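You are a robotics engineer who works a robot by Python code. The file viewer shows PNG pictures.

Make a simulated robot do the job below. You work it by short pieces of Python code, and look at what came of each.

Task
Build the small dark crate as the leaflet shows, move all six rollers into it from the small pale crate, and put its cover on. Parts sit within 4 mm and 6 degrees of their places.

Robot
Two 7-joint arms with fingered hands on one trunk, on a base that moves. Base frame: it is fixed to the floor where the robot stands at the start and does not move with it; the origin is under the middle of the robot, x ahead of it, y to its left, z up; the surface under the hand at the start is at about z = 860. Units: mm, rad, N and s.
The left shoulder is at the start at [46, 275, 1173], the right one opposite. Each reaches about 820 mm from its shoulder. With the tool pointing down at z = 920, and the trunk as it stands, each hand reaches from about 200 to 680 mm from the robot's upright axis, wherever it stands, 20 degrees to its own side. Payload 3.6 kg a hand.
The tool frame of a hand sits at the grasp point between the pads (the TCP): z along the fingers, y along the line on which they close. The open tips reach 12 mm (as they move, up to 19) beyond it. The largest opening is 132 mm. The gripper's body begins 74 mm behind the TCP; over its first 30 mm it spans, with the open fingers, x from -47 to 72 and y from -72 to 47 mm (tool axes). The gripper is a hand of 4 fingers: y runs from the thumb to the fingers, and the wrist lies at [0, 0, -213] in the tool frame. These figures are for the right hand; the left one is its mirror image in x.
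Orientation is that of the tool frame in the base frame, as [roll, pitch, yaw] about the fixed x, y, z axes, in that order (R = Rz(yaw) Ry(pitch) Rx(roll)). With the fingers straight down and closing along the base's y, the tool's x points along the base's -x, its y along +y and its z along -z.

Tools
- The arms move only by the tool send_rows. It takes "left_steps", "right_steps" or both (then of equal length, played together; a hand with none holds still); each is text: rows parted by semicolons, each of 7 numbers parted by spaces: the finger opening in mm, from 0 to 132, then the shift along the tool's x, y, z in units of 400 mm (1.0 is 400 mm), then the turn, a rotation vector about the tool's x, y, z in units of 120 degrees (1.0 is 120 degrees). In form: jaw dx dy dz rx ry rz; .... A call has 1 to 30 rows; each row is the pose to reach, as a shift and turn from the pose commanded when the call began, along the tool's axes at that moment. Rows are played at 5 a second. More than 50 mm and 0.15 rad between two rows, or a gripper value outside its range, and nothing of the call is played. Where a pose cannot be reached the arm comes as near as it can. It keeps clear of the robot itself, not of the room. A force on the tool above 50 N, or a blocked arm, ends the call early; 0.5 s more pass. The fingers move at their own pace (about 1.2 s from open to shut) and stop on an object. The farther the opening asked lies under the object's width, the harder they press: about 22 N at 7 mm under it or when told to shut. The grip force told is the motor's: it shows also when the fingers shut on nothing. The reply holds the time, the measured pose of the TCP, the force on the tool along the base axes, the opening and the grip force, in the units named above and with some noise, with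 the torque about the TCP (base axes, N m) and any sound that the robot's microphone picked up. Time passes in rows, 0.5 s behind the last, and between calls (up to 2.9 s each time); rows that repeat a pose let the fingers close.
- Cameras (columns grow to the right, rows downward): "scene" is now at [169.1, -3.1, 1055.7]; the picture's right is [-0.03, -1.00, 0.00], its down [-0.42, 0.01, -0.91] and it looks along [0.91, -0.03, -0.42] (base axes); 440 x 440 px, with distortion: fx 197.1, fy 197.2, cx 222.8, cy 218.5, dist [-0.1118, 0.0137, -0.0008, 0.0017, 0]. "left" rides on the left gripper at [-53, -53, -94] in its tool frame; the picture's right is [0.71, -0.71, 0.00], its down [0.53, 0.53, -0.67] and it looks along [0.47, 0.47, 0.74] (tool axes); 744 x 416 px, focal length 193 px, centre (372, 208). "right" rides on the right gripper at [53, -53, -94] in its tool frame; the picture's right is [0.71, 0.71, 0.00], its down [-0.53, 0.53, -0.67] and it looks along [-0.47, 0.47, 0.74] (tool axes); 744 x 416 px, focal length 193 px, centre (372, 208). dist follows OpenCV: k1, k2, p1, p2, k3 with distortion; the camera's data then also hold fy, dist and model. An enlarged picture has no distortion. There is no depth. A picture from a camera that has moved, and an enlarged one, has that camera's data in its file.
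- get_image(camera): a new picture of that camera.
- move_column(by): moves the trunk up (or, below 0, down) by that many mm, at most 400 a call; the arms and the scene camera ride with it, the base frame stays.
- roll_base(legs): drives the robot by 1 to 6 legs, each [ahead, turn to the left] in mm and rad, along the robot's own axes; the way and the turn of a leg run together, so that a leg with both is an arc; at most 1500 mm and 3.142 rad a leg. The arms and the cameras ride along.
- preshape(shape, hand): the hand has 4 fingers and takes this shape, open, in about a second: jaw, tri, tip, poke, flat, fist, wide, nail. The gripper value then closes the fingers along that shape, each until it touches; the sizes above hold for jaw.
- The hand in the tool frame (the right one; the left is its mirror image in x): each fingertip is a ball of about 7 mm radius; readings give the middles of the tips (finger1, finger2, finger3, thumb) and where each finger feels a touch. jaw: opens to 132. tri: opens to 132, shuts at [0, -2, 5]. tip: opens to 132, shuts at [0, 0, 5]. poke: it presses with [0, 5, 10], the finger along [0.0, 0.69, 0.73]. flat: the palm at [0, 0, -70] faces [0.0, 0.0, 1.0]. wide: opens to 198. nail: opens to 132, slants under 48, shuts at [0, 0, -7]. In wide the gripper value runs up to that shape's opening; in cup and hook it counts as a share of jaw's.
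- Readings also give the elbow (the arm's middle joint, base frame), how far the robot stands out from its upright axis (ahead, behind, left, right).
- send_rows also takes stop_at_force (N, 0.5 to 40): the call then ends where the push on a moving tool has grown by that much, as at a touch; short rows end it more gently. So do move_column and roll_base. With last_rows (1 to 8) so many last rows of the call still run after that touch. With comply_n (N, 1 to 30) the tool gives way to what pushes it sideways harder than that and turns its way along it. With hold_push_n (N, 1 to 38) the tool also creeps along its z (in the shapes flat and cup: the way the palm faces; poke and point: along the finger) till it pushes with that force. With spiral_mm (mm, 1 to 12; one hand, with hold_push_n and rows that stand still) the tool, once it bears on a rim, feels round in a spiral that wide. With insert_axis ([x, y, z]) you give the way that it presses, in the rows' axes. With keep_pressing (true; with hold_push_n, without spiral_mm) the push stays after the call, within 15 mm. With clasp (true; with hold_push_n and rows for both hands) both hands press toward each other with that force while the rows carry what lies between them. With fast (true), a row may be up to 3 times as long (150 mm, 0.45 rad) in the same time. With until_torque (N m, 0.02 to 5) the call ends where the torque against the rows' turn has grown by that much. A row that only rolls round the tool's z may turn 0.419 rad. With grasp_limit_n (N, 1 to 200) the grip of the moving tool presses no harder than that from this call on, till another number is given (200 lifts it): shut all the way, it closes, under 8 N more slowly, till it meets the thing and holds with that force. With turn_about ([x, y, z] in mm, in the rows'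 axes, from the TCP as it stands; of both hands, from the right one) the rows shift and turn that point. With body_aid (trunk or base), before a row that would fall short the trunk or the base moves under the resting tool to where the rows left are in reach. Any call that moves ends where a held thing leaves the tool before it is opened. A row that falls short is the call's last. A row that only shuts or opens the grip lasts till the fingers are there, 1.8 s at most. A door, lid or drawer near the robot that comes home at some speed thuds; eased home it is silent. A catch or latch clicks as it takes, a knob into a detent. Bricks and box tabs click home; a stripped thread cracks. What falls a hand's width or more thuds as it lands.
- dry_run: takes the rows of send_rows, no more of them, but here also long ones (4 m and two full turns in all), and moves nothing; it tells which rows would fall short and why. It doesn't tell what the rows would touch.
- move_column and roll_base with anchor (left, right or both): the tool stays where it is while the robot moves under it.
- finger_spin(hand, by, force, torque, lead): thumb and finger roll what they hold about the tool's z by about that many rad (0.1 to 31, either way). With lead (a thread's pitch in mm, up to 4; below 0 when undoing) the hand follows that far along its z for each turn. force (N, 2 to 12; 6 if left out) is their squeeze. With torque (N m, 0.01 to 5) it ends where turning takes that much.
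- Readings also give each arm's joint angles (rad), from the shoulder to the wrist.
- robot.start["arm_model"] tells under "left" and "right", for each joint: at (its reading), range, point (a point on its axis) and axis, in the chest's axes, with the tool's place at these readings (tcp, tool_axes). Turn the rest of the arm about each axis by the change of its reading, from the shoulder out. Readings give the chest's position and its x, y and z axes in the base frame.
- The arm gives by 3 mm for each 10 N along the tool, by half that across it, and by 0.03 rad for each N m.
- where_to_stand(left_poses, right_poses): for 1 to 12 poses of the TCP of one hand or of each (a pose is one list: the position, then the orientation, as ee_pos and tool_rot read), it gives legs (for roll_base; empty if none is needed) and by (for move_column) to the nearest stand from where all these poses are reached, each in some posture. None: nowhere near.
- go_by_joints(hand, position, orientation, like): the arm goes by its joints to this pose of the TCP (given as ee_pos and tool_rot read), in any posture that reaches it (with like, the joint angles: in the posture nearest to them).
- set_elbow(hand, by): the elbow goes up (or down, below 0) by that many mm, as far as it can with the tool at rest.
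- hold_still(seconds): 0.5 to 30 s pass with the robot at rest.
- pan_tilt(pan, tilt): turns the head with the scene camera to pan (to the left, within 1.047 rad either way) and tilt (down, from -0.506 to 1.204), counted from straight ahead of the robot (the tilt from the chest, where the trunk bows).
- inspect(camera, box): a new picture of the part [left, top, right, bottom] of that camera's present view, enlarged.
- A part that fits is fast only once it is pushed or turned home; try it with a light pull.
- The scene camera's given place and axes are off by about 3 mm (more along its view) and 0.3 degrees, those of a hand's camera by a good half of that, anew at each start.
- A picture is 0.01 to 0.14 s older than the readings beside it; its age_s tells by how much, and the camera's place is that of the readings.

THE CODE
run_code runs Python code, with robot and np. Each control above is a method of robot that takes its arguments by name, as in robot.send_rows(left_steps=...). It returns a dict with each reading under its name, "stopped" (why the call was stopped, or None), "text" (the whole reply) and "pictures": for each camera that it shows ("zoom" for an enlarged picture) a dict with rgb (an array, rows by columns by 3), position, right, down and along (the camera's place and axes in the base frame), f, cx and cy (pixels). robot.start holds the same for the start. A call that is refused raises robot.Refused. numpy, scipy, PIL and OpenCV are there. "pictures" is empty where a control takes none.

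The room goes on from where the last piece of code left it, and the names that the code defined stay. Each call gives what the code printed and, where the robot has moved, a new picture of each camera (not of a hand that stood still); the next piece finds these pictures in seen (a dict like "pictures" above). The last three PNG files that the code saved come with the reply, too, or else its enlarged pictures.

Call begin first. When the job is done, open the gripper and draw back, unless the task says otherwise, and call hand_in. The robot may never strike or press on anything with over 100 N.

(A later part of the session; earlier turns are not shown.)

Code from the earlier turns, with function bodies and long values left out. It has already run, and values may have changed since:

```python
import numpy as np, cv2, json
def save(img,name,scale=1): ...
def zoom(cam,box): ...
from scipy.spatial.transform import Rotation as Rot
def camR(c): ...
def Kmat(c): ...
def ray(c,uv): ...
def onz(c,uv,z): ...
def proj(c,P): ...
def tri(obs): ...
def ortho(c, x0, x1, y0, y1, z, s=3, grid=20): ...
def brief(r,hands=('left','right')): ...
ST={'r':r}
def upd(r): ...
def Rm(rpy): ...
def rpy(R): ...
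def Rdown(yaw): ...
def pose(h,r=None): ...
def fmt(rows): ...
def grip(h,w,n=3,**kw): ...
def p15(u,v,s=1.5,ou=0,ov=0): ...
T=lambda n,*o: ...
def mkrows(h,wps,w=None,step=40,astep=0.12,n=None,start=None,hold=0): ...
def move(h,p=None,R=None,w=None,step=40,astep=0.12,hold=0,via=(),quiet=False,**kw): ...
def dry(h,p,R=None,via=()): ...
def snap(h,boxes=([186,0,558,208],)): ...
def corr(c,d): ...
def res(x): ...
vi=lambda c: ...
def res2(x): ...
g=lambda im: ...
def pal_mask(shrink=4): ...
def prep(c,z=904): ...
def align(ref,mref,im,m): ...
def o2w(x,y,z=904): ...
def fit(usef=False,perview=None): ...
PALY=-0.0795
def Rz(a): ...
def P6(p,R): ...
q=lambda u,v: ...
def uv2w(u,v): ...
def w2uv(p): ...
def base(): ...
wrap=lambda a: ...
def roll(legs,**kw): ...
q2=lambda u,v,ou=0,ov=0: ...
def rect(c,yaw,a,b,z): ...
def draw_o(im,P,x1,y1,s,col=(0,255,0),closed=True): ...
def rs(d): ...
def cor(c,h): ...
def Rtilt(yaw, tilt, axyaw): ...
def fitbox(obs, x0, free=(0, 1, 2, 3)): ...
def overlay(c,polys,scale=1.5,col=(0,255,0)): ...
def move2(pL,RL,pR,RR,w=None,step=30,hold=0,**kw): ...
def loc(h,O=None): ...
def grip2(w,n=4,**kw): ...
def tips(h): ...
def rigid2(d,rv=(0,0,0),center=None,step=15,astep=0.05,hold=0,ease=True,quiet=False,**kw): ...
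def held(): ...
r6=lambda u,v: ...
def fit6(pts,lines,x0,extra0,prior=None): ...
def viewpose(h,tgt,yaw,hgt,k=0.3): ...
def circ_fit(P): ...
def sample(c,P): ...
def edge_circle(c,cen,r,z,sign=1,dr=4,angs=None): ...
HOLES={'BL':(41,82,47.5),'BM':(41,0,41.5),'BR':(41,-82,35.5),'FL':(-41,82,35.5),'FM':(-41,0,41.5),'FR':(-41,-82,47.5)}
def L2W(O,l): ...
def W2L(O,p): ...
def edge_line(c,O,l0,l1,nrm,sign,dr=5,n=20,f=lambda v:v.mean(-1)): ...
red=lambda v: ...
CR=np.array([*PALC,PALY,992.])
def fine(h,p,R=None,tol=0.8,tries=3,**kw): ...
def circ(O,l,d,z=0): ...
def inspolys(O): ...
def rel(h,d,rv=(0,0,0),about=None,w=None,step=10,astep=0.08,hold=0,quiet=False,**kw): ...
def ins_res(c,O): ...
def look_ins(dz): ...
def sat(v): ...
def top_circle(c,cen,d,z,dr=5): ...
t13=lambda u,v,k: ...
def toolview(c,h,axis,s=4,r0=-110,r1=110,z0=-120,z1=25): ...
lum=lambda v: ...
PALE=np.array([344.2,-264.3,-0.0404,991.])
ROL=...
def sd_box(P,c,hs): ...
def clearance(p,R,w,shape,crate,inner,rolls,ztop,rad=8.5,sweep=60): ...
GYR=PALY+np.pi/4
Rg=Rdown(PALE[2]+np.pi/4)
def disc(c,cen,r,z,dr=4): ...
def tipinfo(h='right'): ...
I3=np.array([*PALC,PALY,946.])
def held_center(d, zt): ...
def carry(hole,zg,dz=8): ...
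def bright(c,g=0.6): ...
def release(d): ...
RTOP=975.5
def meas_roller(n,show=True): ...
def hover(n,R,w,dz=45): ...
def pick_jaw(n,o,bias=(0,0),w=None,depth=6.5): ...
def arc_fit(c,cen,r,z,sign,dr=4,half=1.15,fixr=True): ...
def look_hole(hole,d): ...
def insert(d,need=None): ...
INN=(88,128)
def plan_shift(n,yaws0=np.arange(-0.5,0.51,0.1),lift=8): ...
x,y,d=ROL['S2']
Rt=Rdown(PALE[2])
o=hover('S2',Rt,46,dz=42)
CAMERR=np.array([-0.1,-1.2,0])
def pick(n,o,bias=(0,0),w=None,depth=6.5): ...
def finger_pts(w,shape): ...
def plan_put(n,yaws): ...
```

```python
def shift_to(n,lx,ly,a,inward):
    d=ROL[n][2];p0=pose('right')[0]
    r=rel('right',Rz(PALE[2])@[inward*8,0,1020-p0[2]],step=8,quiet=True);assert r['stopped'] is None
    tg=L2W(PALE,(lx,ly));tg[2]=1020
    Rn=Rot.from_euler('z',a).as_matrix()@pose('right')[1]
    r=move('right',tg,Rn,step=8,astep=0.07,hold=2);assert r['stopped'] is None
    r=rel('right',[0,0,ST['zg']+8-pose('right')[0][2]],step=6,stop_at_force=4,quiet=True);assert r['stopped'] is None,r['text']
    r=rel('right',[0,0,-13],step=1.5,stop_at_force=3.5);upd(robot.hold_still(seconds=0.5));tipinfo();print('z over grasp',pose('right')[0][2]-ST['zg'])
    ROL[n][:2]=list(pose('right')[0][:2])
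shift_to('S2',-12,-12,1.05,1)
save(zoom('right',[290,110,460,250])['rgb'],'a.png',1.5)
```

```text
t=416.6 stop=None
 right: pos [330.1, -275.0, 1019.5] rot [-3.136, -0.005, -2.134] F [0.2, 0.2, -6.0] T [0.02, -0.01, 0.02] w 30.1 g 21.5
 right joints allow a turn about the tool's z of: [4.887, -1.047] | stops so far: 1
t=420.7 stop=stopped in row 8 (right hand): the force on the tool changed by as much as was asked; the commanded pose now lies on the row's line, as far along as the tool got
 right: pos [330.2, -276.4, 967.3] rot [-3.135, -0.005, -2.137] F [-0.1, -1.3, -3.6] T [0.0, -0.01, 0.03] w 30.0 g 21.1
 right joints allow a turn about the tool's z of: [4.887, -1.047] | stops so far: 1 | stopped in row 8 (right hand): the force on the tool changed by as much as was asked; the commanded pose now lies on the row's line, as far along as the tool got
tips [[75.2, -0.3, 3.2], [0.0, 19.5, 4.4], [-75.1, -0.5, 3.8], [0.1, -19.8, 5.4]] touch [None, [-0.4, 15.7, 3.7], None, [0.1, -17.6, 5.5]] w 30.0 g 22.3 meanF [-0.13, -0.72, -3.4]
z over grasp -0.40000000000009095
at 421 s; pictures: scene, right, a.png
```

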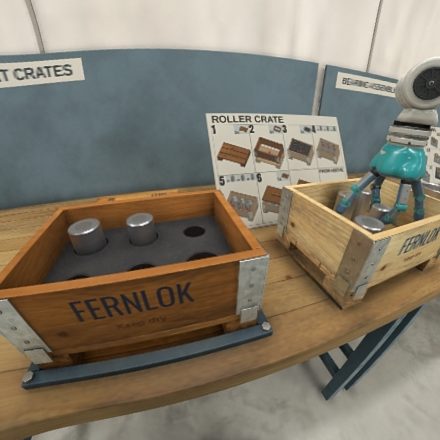

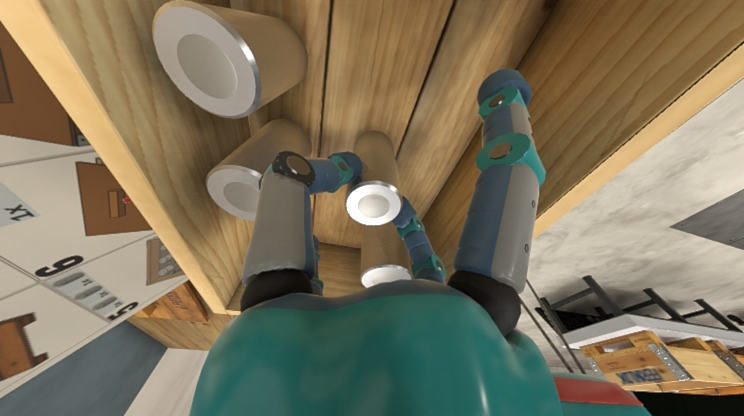

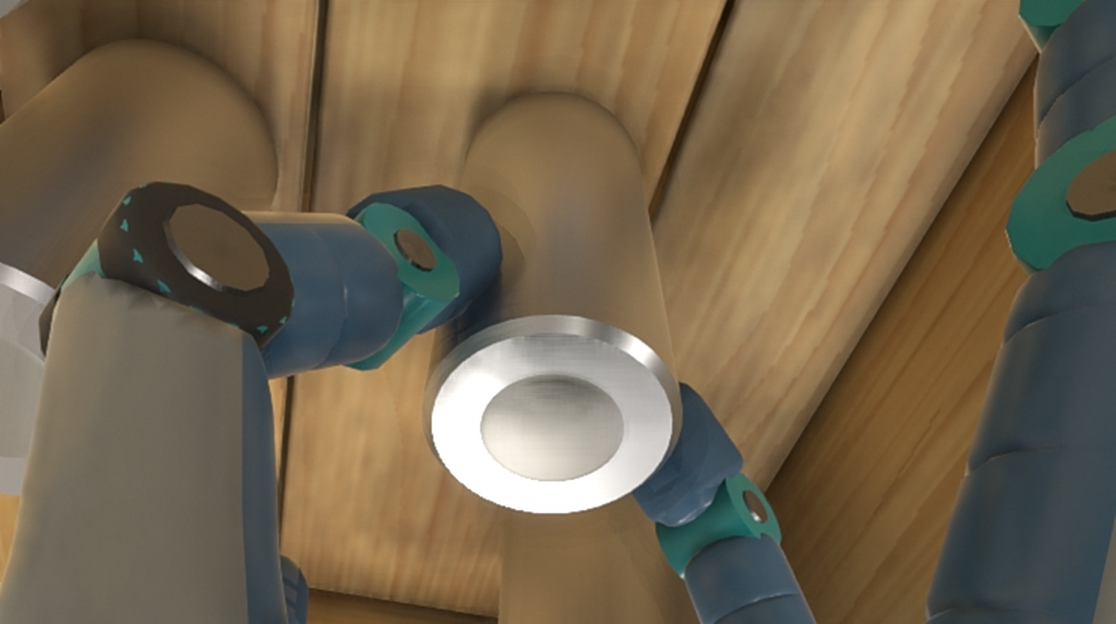

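```python
def unpinch(n):
    d=ROL[n][2];f=ST['r']['right_mean force']
    r=rel('right',[0,0,-min(2,max(0,-f[2]*0.3+0.2))],step=1,hold=3,quiet=True);print(r['right_mean force'])
    r=grip('right',d+13,3);tipinfo()
    r=rel('right',[0,0,25],step=6,quiet=True);r=rel('right',[0,0,1060-pose('right')[0][2]],step=20,quiet=True)
    upd(robot.preshape(shape='jaw',hand='right'));grip('right',d+15,3)
unpinch('S2')
o=hover('S2',Rg,48)
```

```text
[-0.01, -1.12, -1.43]
tips [[91.8, -0.2, -4.8], [0.3, 29.4, 5.5], [-92.3, 0.3, -4.5], [0.0, -30.2, 4.7]] touch None w 46.3 g 0.0 meanF [0.06, -0.3, 0.3]
t=432.9 stop=None
 right: pos [330.7, -277.5, 1016.9] rot [3.139, 0.0, -2.394] F [0.4, -0.7, -0.2] T [0.02, -0.01, 0.03] w 48.0 g 0.0
 right joints allow a turn about the tool's z of: [4.538, -1.222] | stops so far: 1
S2 disc [ 331.5  -275.73    9.36] 0.1 nominal r 9.306 tcp [ 330.5 -277.5 1016.6]
at 433 s; pictures: scene, right, a.png, b.png
```

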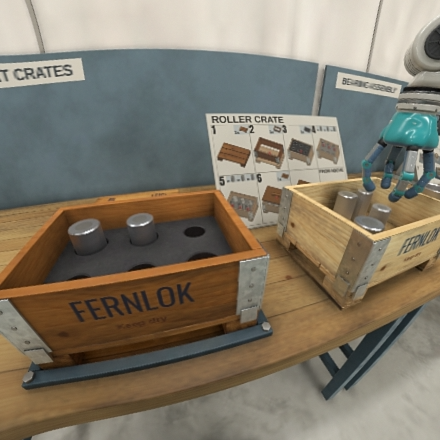

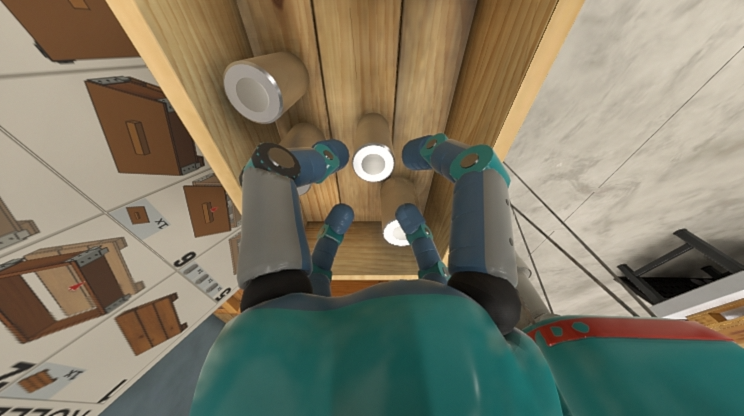

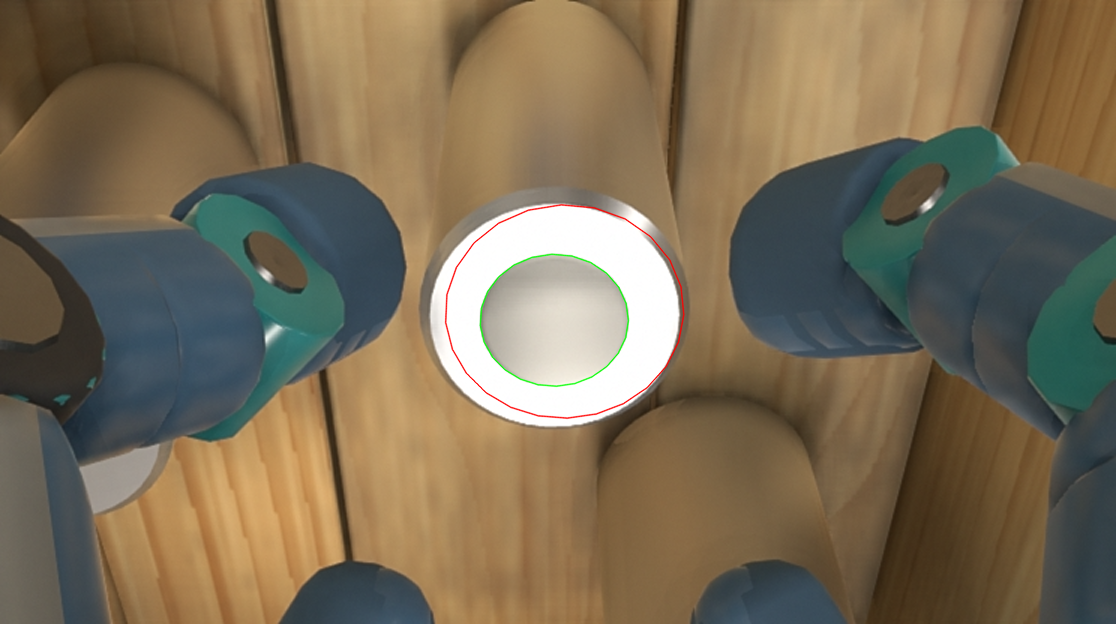

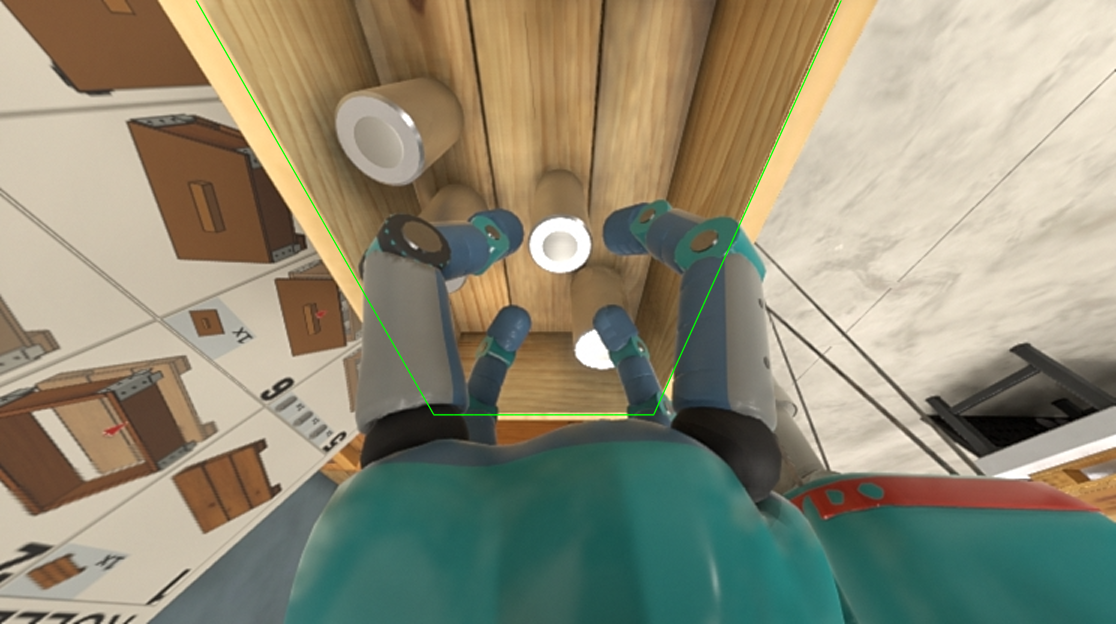

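```python
def lift_check(d):
    r=rel('right',[0,0,12],step=3,hold=3,quiet=True);tipinfo();W=9.4*(d/45)**2
    return abs(r['right_mean force'][2]+W)<1.5 and all(t is not None for t in r['right_touch'])
if pick('S2',o) and lift_check(33):
    ROL.pop('S2');carry('BR',ST['zg'],dz=6);need=look_hole('BR',33)
```

```text
t=436.1 stop=None
 right: pos [330.1, -274.6, 970.2] rot [3.139, 0.0, -2.394] F [0.3, -0.5, -0.2] T [0.0, -0.02, 0.0] w 48.0 g 0.1
 right joints allow a turn about the tool's z of: [4.538, -1.222] | stops so far: 1
t=439.1 stop=None
 right: pos [330.2, -273.5, 970.1] rot [3.137, 0.0, -2.394] F [0.0, -0.6, 0.0] T [-0.04, 0.02, -0.01] w 34.9 g 22.5
 right joints allow a turn about the tool's z of: [4.538, -1.222] | stops so far: 1
tips [[20.1, -0.6, 3.3], [-0.2, 19.5, 3.0], [-20.7, 0.1, 2.6], [0.2, -22.5, 4.0]] touch [[17.9, 0.3, 3.7], [-0.4, 15.5, 2.5], [-16.6, -0.4, 3.1], [0.8, -17.9, 3.9]] w 34.9 g 22.5 meanF [0.35, -0.16, 0.16]
tips [[20.1, -0.6, 3.3], [-0.2, 19.5, 3.0], [-20.7, 0.1, 2.6], [0.2, -22.5, 4.0]] touch [[17.2, -0.5, 2.6], [-0.3, 15.6, 3.3], [-17.2, 0.3, 2.5], [-0.2, -17.8, 3.3]] w 34.9 g 22.0 meanF [0.18, -0.2, -5.15]
t=449.2 stop=None
 right: pos [421.3, 63.1, 1021.7] rot [3.141, 0.002, -2.438] F [-0.7, -1.0, -5.3] T [0.01, -0.02, 0.01] w 35.1 g 21.8
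 right joints allow a turn about the tool's z of: [4.014, -1.92] | stops so far: 1
tcp [ 39.18 -81.35  75.8 ] top [ 41.59 -82.8 ] 9.39 foot [ 41.98 -83.71] 0.07 hole [ 41.75 -82.15] 0.05 need [-0.23  1.56]
at 450 s; pictures: scene, right, a.png
```

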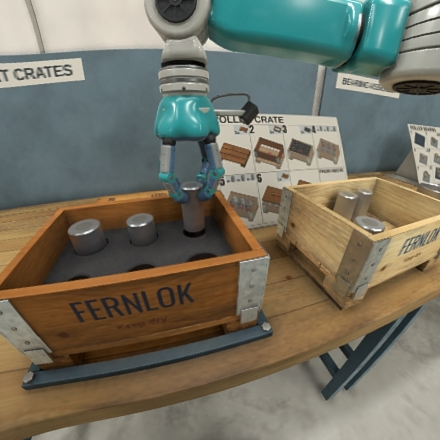

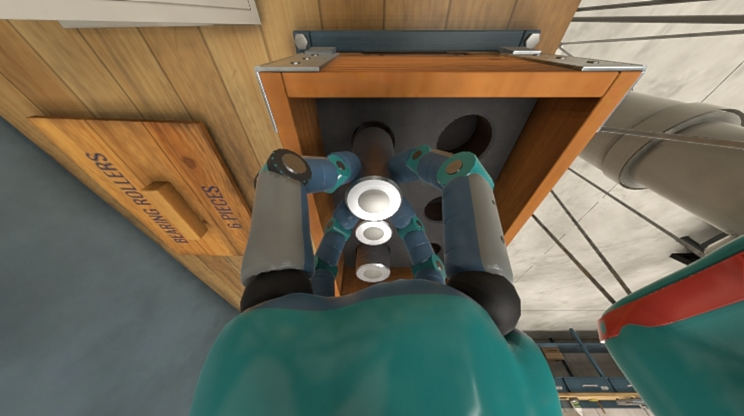

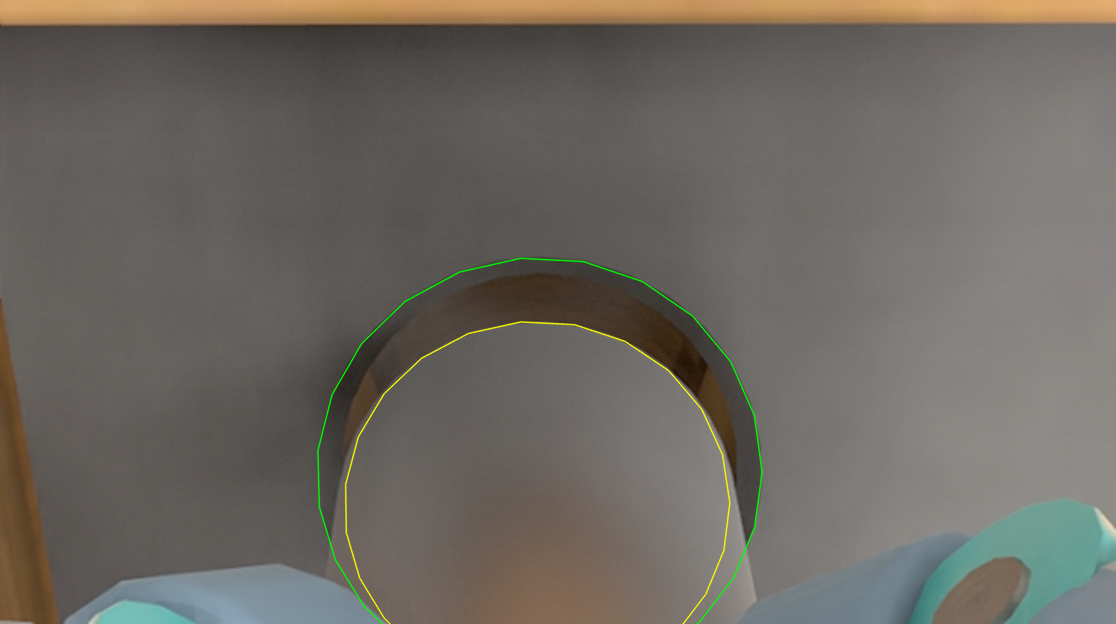

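```python
print(insert(33,need-np.array([0,0.5])))
```

```text
stop z above grasp 5.8 [-0.21 -0.85 -2.81] W 5.1
after unload [422.6, 64.4, 975.8] [0.1, -0.92, -0.82]
open 39.2 0.1 [[17.2, -0.2, 2.9], None, [-16.1, 0.3, 3.5], [-0.2, -18.0, 4.2]] [-0.21, -0.58, 0.16]
None [0.0, 0.1, 0.6]
t=461.6 stop=None
 right: pos [423.0, 64.4, 1075.3] rot [3.141, 0.001, -2.438] F [0.1, -0.1, 0.3] T [-0.04, 0.0, 0.01] w 69.7 g 0.1
 right joints allow a turn about the tool's z of: [4.014, -1.92] | stops so far: 1
True
at 462 s; pictures: scene, right
```

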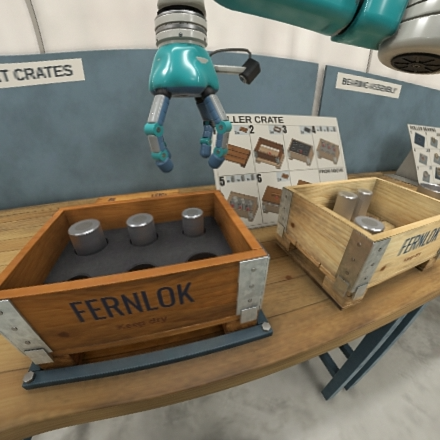

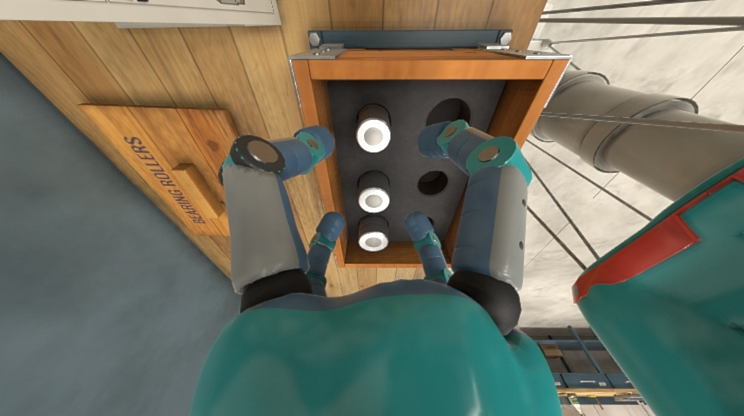

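```python
x,y,d=ROL['L2'];oth=[v for k,v in ROL.items() if k!='L2']
for tl in (0,-0.08,-0.12,-0.16):
    R=Rtilt(PALE[2]+np.pi/4,tl,PALE[2]);R2=Rtilt(GYR,tl,PALY)
    print(tl,[clearance(np.array([x+off,y,RTOP-6.5]),R,56,'jaw',PALE,INN,oth,RTOP)[0] for off in (0,1.5,3)],[clearance(L2W(CR,(-41,-82,975-992)),R2,w,'jaw',CR,INN,[],981)[0] for w in (40,54)])
TLr=-0.14
RgL=Rtilt(PALE[2]+np.pi/4,TLr,PALE[2])
dry('right',[x,y,RTOP-6.5],RgL,via=[([x,y,1075],RgL)])
dry('right',L2W(CR,(-41,-82,-18)),Rtilt(GYR,TLr,PALY),via=[(L2W(CR,(-41,-82,90)),Rtilt(GYR,TLr,PALY))])
o=hover('L2',RgL,56)
```

```text
0 [np.float64(-3.4), np.float64(-1.9), np.float64(-0.4)] [np.float64(6.8), np.float64(2.5)]
-0.08 [np.float64(-1.1), np.float64(0.3), np.float64(1.8)] [np.float64(5.7), np.float64(1.9)]
-0.12 [np.float64(0.3), np.float64(1.7), np.float64(3.2)] [np.float64(5.3), np.float64(1.4)]
-0.16 [np.float64(1.3), np.float64(2.8), np.float64(4.3)] [np.float64(5.1), np.float64(1.1)]
every row is in reach
right fingertips at the last pose, as now bent (base frame): [[271.0, -220.0, 967.0], [273.0, -162.0, 967.0], [330.0, -164.0, 959.0], [328.0, -222.0, 959.0]]
every row is in reach
right fingertips at the last pose, as now bent (base frame): [[309.0, 42.0, 972.0], [314.0, 100.0, 971.0], [371.0, 95.0, 963.0], [366.0, 37.0, 964.0]]
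t=465.8 stop=None
 right: pos [301.4, -193.2, 1020.1] rot [3.043, -0.102, -2.39] F [-0.5, 0.4, 0.5] T [-0.03, -0.02, 0.04] w 56.0 g 0.1
 right joints allow a turn about the tool's z of: [4.363, -1.571] | stops so far: 1
L2 disc [ 301.71 -193.17   12.79] 0.08 nominal r 12.69 tcp [ 301.5 -193.2 1020.3]
at 466 s; pictures: scene, right, a.png, b.png
```

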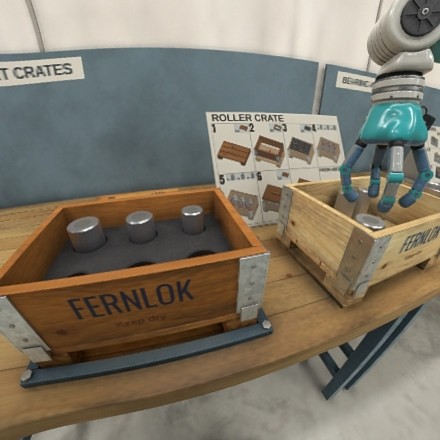

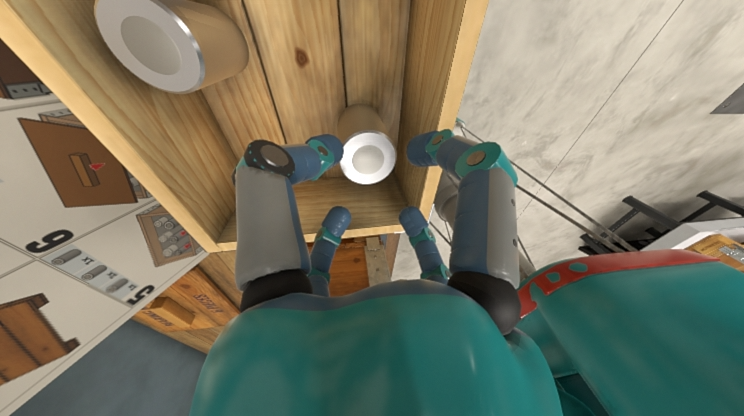

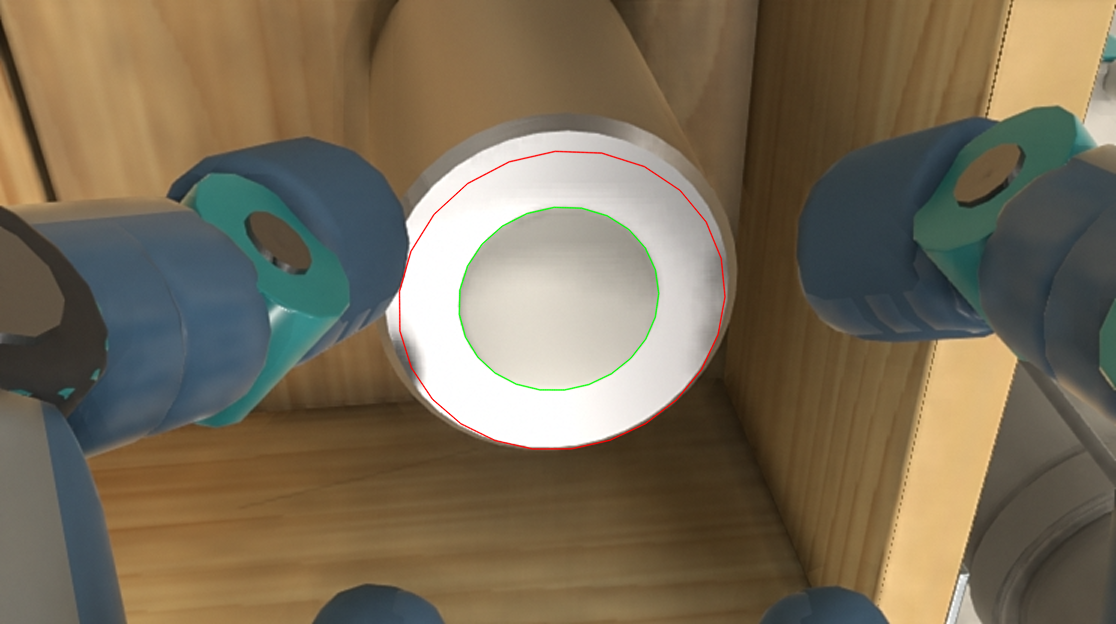

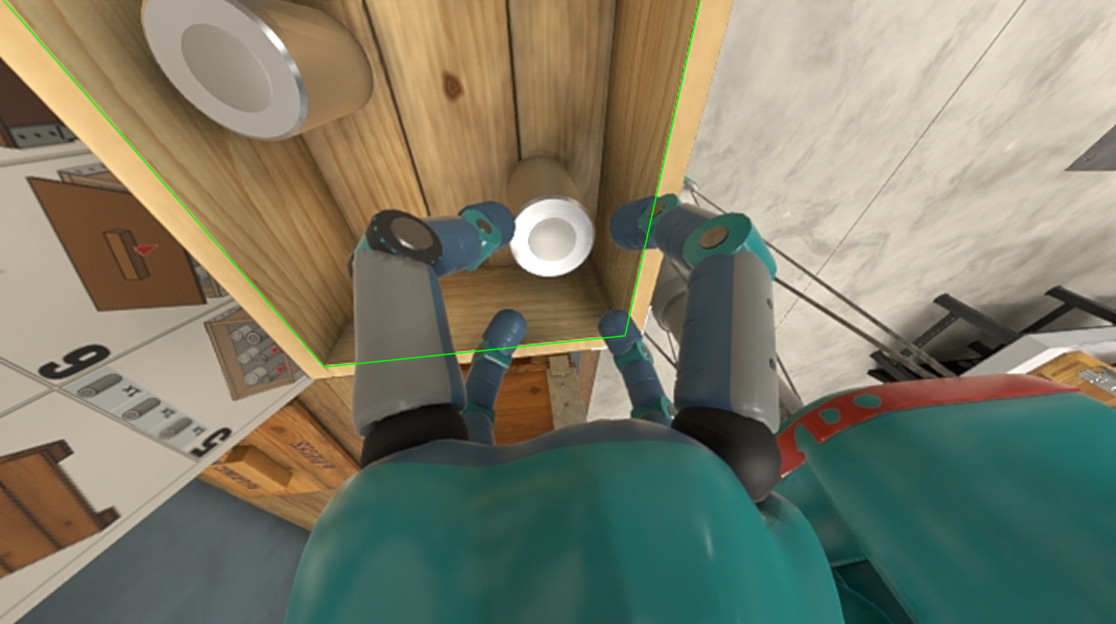

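```python
def carry(hole,zg,dz=6):
    p0,R0=pose('right');tg=L2W(I3,HOLES[hole][:2]);tg[2]=zg+44+dz;Rn=Rz(PALY-PALE[2])@R0
    r=rel('right',[0,0,1095-p0[2]],step=15,quiet=True)
    assert r['stopped'] is None and r['right_grasp_force']>10
    r=move('right',[tg[0],tg[1],1095],Rn,step=25,quiet=True)
    assert r['stopped'] is None and r['right_grasp_force']>10
    return move('right',tg,Rn,step=12,hold=3)
ok=pick('L2',o,(1.8,0),depth=7.5) and lift_check(45);print(ok)
```

```text
t=469.2 stop=None
 right: pos [303.4, -192.4, 967.7] rot [3.043, -0.102, -2.39] F [0.6, 0.2, -0.4] T [0.0, 0.01, 0.01] w 56.0 g 0.2
 right joints allow a turn about the tool's z of: [4.363, -1.571] | stops so far: 1
t=471.7 stop=None
 right: pos [302.9, -191.3, 966.7] rot [3.044, -0.1, -2.39] F [-0.8, 0.4, 0.5] T [0.0, -0.06, 0.0] w 46.5 g 21.8
 right joints allow a turn about the tool's z of: [4.363, -1.571] | stops so far: 1
tips [[27.8, -0.2, 4.4], [-0.4, 25.6, 3.6], [-25.9, -0.7, 3.1], [-0.1, -27.1, 4.3]] touch [[23.5, -1.2, 3.7], [1.4, 22.6, 2.8], [-21.9, 1.3, 3.4], [-0.1, -22.7, 4.9]] w 46.5 g 21.8 meanF [-0.7, 0.21, 0.17]
tips [[27.2, 0.1, 4.1], [-0.4, 25.6, 3.6], [-25.9, -0.7, 3.1], [-0.1, -27.1, 4.3]] touch [[23.9, -1.2, 3.8], [1.4, 23.0, 2.8], [-22.0, 1.0, 4.6], [-0.6, -22.7, 4.0]] w 46.5 g 22.8 meanF [0.02, -0.13, -9.13]
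True
at 473 s; pictures: scene, right
```

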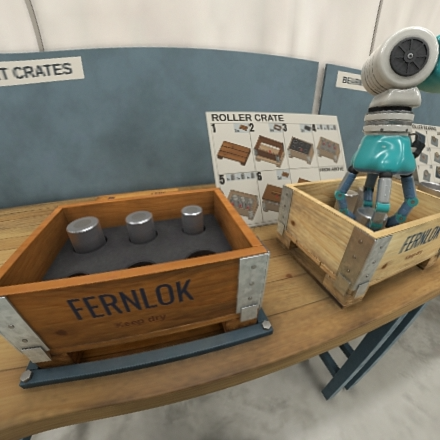

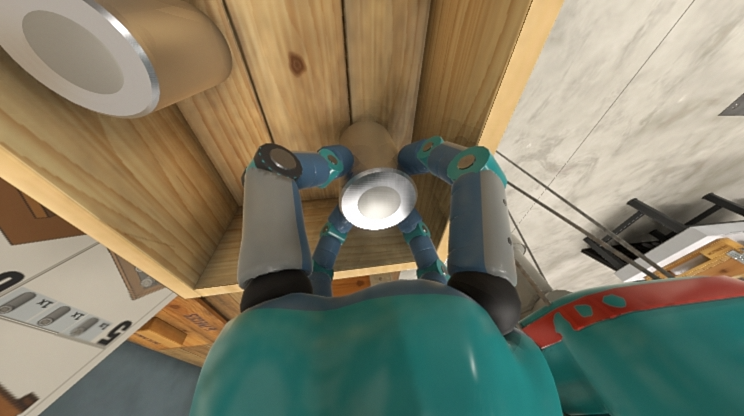

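```python
ROL.pop('L2');carry('FR',ST['zg'],dz=6);need=look_hole('FR',45)
```

```text
t=480.5 stop=None
 right: pos [345.2, 70.2, 1016.9] rot [3.044, -0.102, -2.435] F [-0.2, -0.7, -9.9] T [-0.03, -0.01, 0.02] w 46.0 g 22.1
 right joints allow a turn about the tool's z of: [3.84, -2.094] | stops so far: 1
tcp [-37.15 -80.2   71.  ] top [-38.4  -83.17] 12.5 foot [-40.46 -82.88] 0.04 hole [-41.14 -80.84] 0.04 need [-0.67  2.04]
at 481 s; pictures: scene, right, a.png
```

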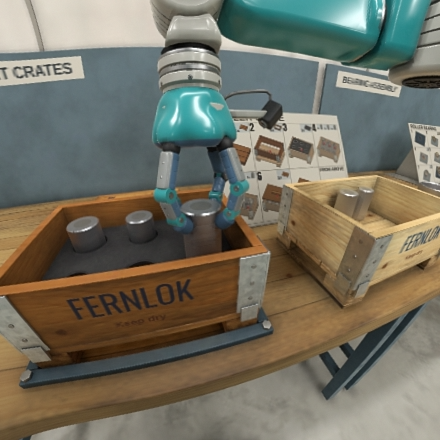

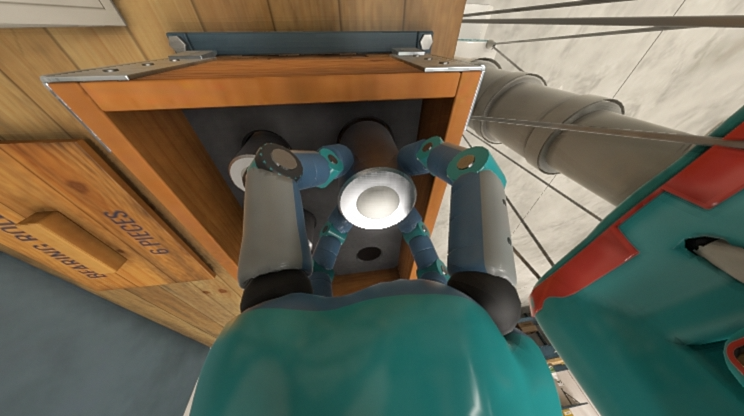

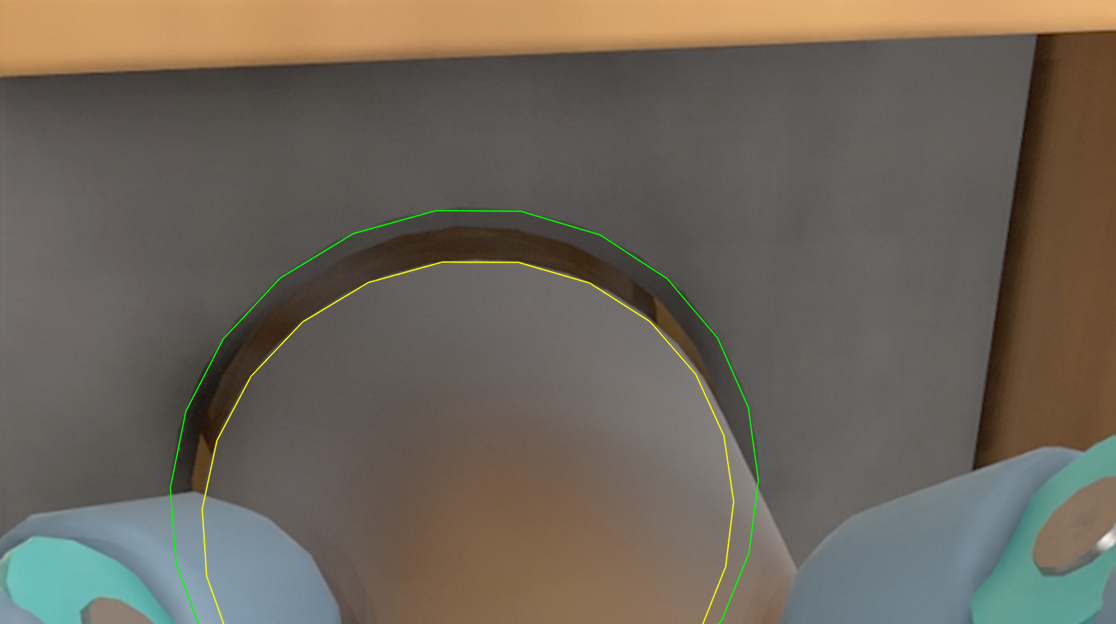

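```python
p=pose('right')[0]
r=rel('right',[*(need-np.array([0,0.3])),0],rv=Rz(PALY)@[0,-0.028,0],about=p-[0,0,65],hold=2)
need=look_hole('FR',45)
```

```text
t=482.0 stop=None
 right: pos [341.0, 71.8, 1015.4] rot [3.062, -0.082, -2.438] F [-0.2, 0.0, -9.3] T [0.01, 0.02, 0.0] w 46.0 g 22.6
 right joints allow a turn about the tool's z of: [3.84, -2.094] | stops so far: 1
tcp [-41.57 -78.85  69.3 ] top [-42.61 -82.05] 12.73 foot [-42.79 -82.46] 0.07 hole [-41.16 -82.76] 0.07 need [ 1.63 -0.31]
at 483 s; pictures: scene, right, a.png
```

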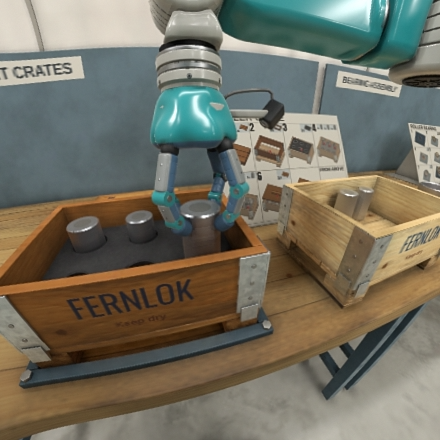

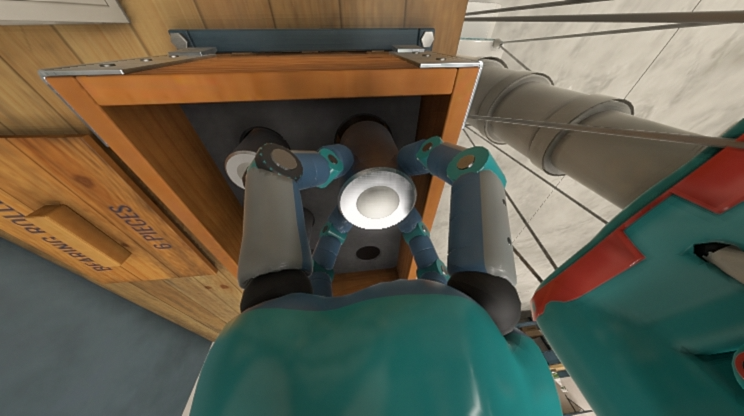

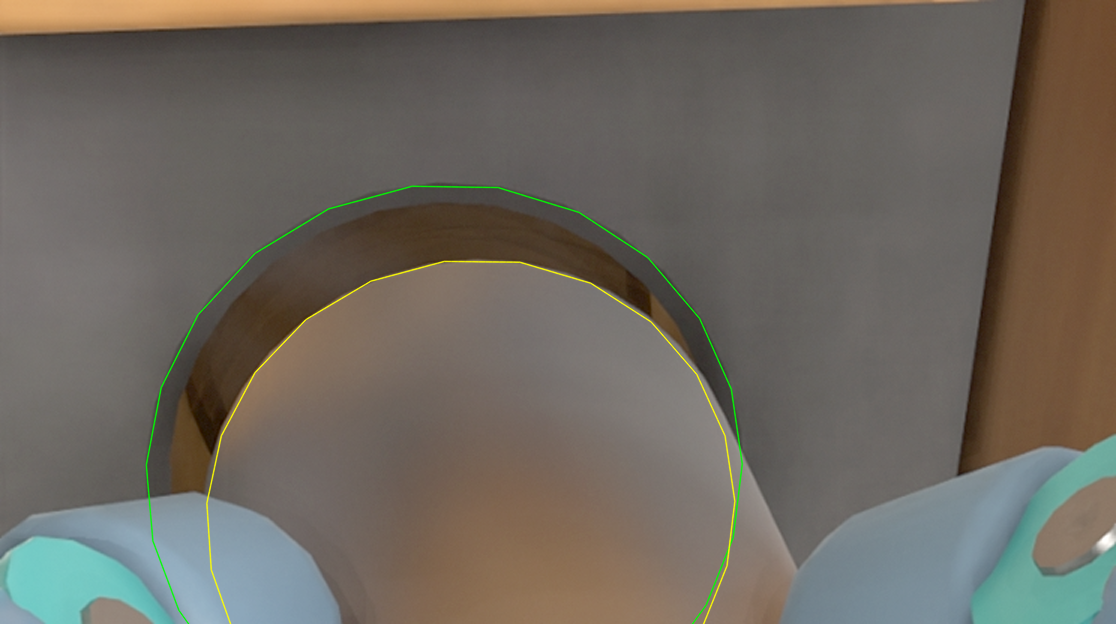

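```python
def release(d):
    f=ST['r'].get('right_mean force') or ST['r']['right_force']
    dz=min(3,max(0,-f[2]*0.3+0.3))
    r=rel('right',[0,0,-dz],step=1,hold=3,quiet=True);print('after unload',r['right_ee_pos'],r['right_mean force'])
    r=grip('right',d+(9 if d>42 else 11),3);print('open',r['right_width'],r['right_grasp_force'],r.get('right_touch'),r['right_mean force'])
    r=rel('right',[0,0,30],step=6,quiet=True);print(r['stopped'],r['right_force'])
    return r
print(insert(45,need*np.array([0.85,1])))
```

```text
stop z above grasp 6.9 [-0.08 -0.04 -6.52] W 9.4
after unload [341.3, 72.5, 973.2] [1.04, -1.37, -1.7]
open 53.3 0.0 None [-0.08, -0.57, -0.41]
None [0.3, -0.5, 0.2]
t=494.7 stop=None
 right: pos [341.3, 71.4, 1074.1] rot [3.062, -0.082, -2.44] F [-0.1, -0.6, -0.8] T [-0.01, -0.01, 0.01] w 69.4 g 0.2
 right joints allow a turn about the tool's z of: [4.538, -2.094] | stops so far: 1
True
at 495 s; pictures: scene, right
```

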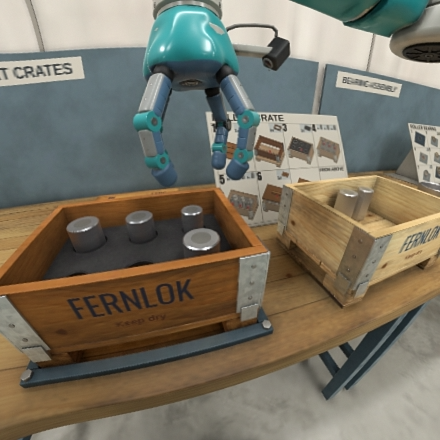

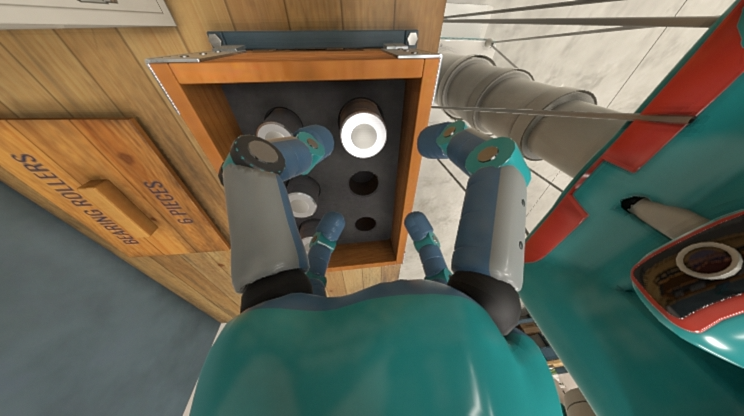

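```python
for n in ('M2','S1'):
    x,y,d=ROL[n];oth=[v for k,v in ROL.items() if k!=n];res=[]
    for a in np.arange(-0.7,0.71,0.1):
        for ty in (0,0.1,0.2):
            for tx in (-0.15,0,0.15):
                R=Rz(PALE[2])@Rot.from_rotvec([tx,-ty,0]).as_matrix()@Rdown(a)
                p=np.array([x,y,RTOP-11])-R@[0,0,5]
                c=clearance(p,R,d+9,'tip',PALE,INN,oth,RTOP,sweep=30);res.append((min(c),round(a,2),ty,tx,*c))
    res.sort(reverse=True);print(n)
    for r_ in res[:5]+[r_ for r_ in res if r_[2]==0 and r_[3]==0][:4]: print([round(float(v),2) for v in r_])
```

```text
M2
[5.3, -0.4, 0.2, 0.0, 5.3, 5.4]
[4.7, -0.4, 0.2, -0.15, 4.7, 7.5]
[4.3, -0.3, 0.2, -0.15, 8.6, 4.3]
[4.2, -0.3, 0.1, -0.15, 7.2, 4.2]
[3.7, 0.4, 0.1, -0.15, 3.7, 4.4]
[0.3, -0.3, 0.0, 0.0, 4.7, 0.3]
[0.1, 0.4, 0.0, 0.0, 0.1, 0.5]
[0.1, -0.4, 0.0, 0.0, 0.1, 4.0]
[-2.7, 0.3, 0.0, 0.0, 4.7, -2.7]
S1
[4.1, -0.4, 0.2, 0.15, 4.1, 5.5]
[3.0, -0.3, 0.2, 0.15, 5.9, 3.0]
[3.0, -0.3, 0.1, 0.15, 5.8, 3.0]
[3.0, -0.3, 0.0, 0.15, 3.2, 3.0]
[2.7, 0.4, 0.2, 0.15, 3.0, 2.7]
[-0.8, -0.3, 0.0, 0.0, 2.5, -0.8]
[-1.8, 0.4, 0.0, 0.0, -1.8, -0.7]
[-1.8, -0.4, 0.0, 0.0, -1.8, 2.4]
[-3.4, 0.3, 0.0, 0.0, 2.5, -3.4]
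at 495 s; pictures: none, as the robot has not moved
```

```python
def plan_put(n,R0,yaws):
    x,y,d=ROL[n];oth=[v for k,v in ROL.items() if k!=n];z=RTOP-7.5;res=[]
    for lx in np.arange(-24,25,8):
        for ly in np.arange(-24,41,8):
            p=L2W(PALE,(lx,ly));p[2]=z
            cj=min(clearance(p,Rg,d+14,'jaw',PALE,INN,oth,RTOP,sweep=0))
            if cj<6: continue
            for a in yaws:
                ct=min(clearance(p,Rz(a)@R0,d+13,'tip',PALE,INN,oth,RTOP,sweep=12))
                if ct>3: res.append((min(cj,ct),lx,ly,round(a,2),cj,ct))
    res.sort(reverse=True)
    for r_ in res[:5]+[r_ for r_ in res if r_[3]<0][:2]: print([round(float(v),2) for v in r_])
Rp=Rz(PALE[2])@Rot.from_rotvec([0,-0.2,0]).as_matrix()@Rdown(-0.4)
plan_put('M2',Rp,np.arange(-1.3,1.9,0.15))
x,y,d=ROL['M2']
move('right',[x-20,y,1100],Rp,quiet=True)
upd(robot.preshape(shape='tip',hand='right'));grip('right',49,3)
o=hover('M2',Rp,49,dz=45);tipinfo()
```

```text
[25.7, 0.0, 16.0, 1.4, 26.2, 25.7]
[24.0, -8.0, 8.0, 1.55, 25.6, 24.0]
[22.3, -8.0, 8.0, 1.7, 25.6, 22.3]
[20.9, -8.0, 0.0, 1.85, 20.9, 21.7]
[20.9, -8.0, 0.0, 1.7, 20.9, 22.3]
[17.0, 0.0, 8.0, -1.0, 20.3, 17.0]
[16.5, 0.0, 8.0, -1.3, 20.3, 16.5]
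t=502.9 stop=None
 right: pos [405.8, -264.8, 1022.7] rot [3.063, 0.182, 2.693] F [-0.1, 0.4, 0.2] T [-0.01, -0.01, 0.02] w 49.7 g 0.1
 right joints allow a turn about the tool's z of: [3.491, -2.443] | stops so far: 1
M2 disc [ 403.78 -264.85   10.99] 0.17 nominal r 10.998 tcp [ 405.9 -264.9 1023. ]
tips [[92.8, -0.3, -6.1], [0.3, 31.6, 5.1], [-90.2, 0.0, -3.7], [0.7, -30.9, 5.4]] touch None w 49.7 g 0.0 meanF [-0.25, -0.32, -0.05]
at 503 s; pictures: scene, right, a.png, b.png
```

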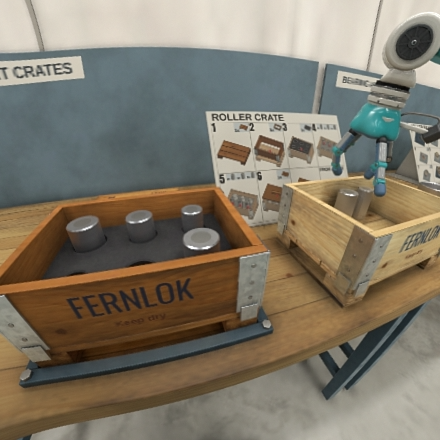

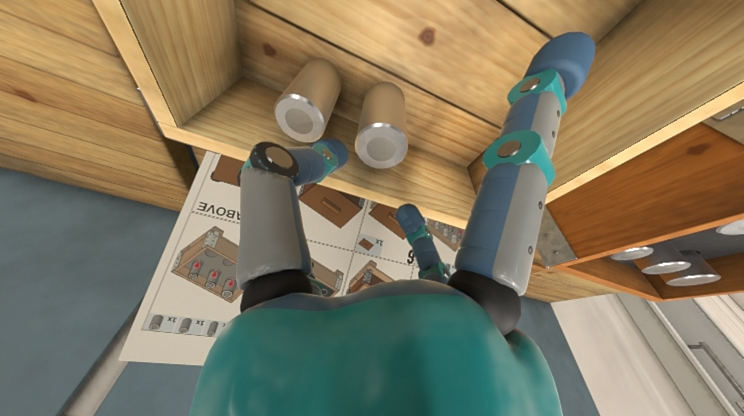

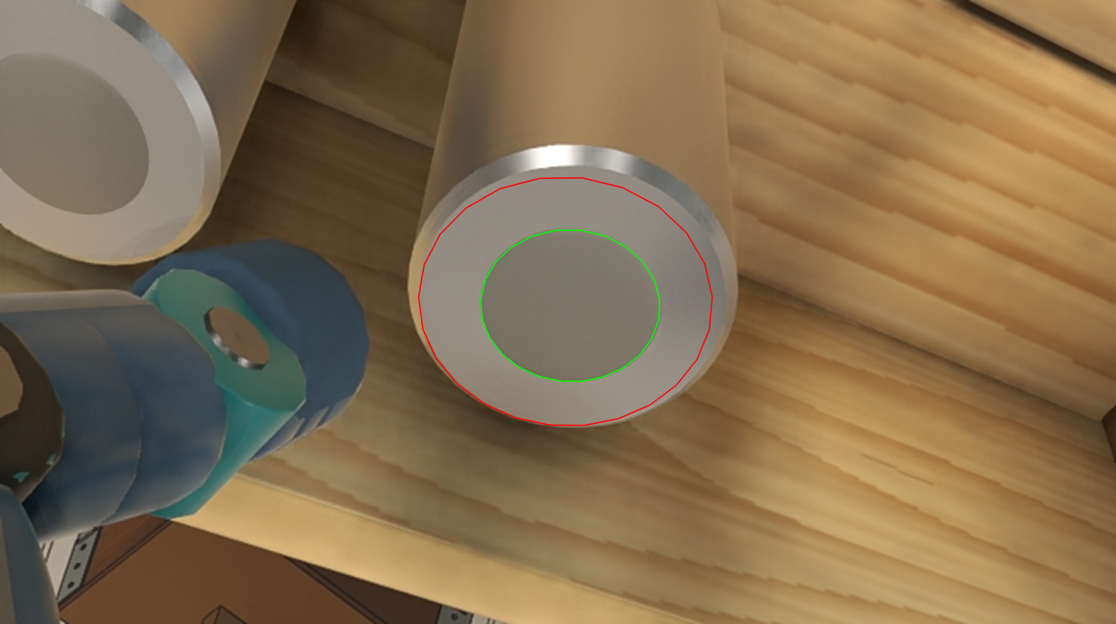

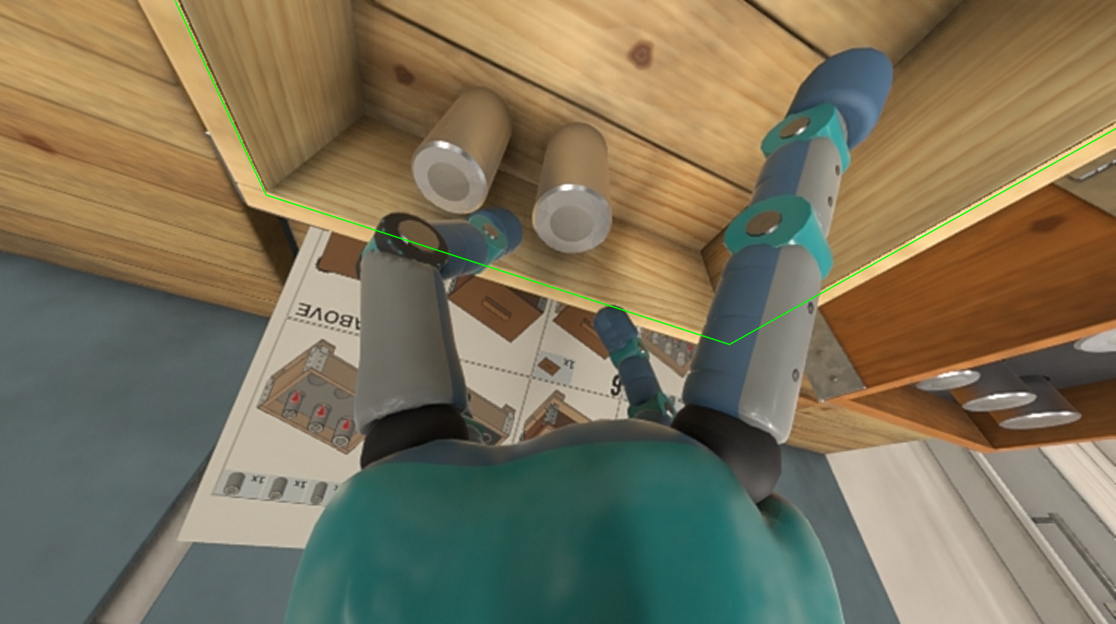

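```python
ok=pick('M2',o,(-0.6,-0.1),depth=6.5)
if ok:
    g0=zoom('right',[290,110,460,250])
    r=rel('right',[0,0,12],step=3,hold=3);tipinfo()
    g1=zoom('right',[290,110,460,250]);save(np.hstack([g0['rgb'],g1['rgb']]),'a.png')
```

```text
t=506.1 stop=None
 right: pos [401.8, -265.2, 970.8] rot [3.063, 0.182, 2.693] F [0.1, -1.6, 1.5] T [-0.02, 0.01, 0.0] w 49.7 g 0.0
 right joints allow a turn about the tool's z of: [3.491, -2.443] | stops so far: 1
t=509.4 stop=None
 right: pos [402.8, -264.2, 968.5] rot [3.063, 0.18, 2.694] F [-0.3, -0.1, -3.0] T [-0.01, -0.01, 0.0] w 36.7 g 22.3
 right joints allow a turn about the tool's z of: [3.491, -2.443] | stops so far: 1
tips [[77.2, -0.6, 3.8], [-0.1, 24.1, 5.7], [-75.2, 0.5, 3.7], [-0.3, -22.5, 3.5]] touch [None, [0.1, 20.9, 5.3], None, [0.0, -18.1, 4.3]] w 36.7 g 22.3 meanF [-0.18, -0.79, 0.04]
t=511.5 stop=None
 right: pos [403.7, -264.1, 981.7] rot [3.063, 0.182, 2.693] F [0.6, 0.0, -7.4] T [-0.01, 0.0, 0.0] w 36.7 g 21.7
 right joints allow a turn about the tool's z of: [3.491, -2.443] | stops so far: 1
tips [[77.2, -0.6, 3.8], [-0.1, 24.1, 5.7], [-75.2, 0.5, 3.7], [-0.3, -22.5, 3.5]] touch [None, [0.4, 20.8, 5.1], None, [0.7, -19.3, 4.0]] w 36.7 g 21.7 meanF [-0.03, 0.32, -7.0]
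at 512 s; pictures: scene, right, a.png
```

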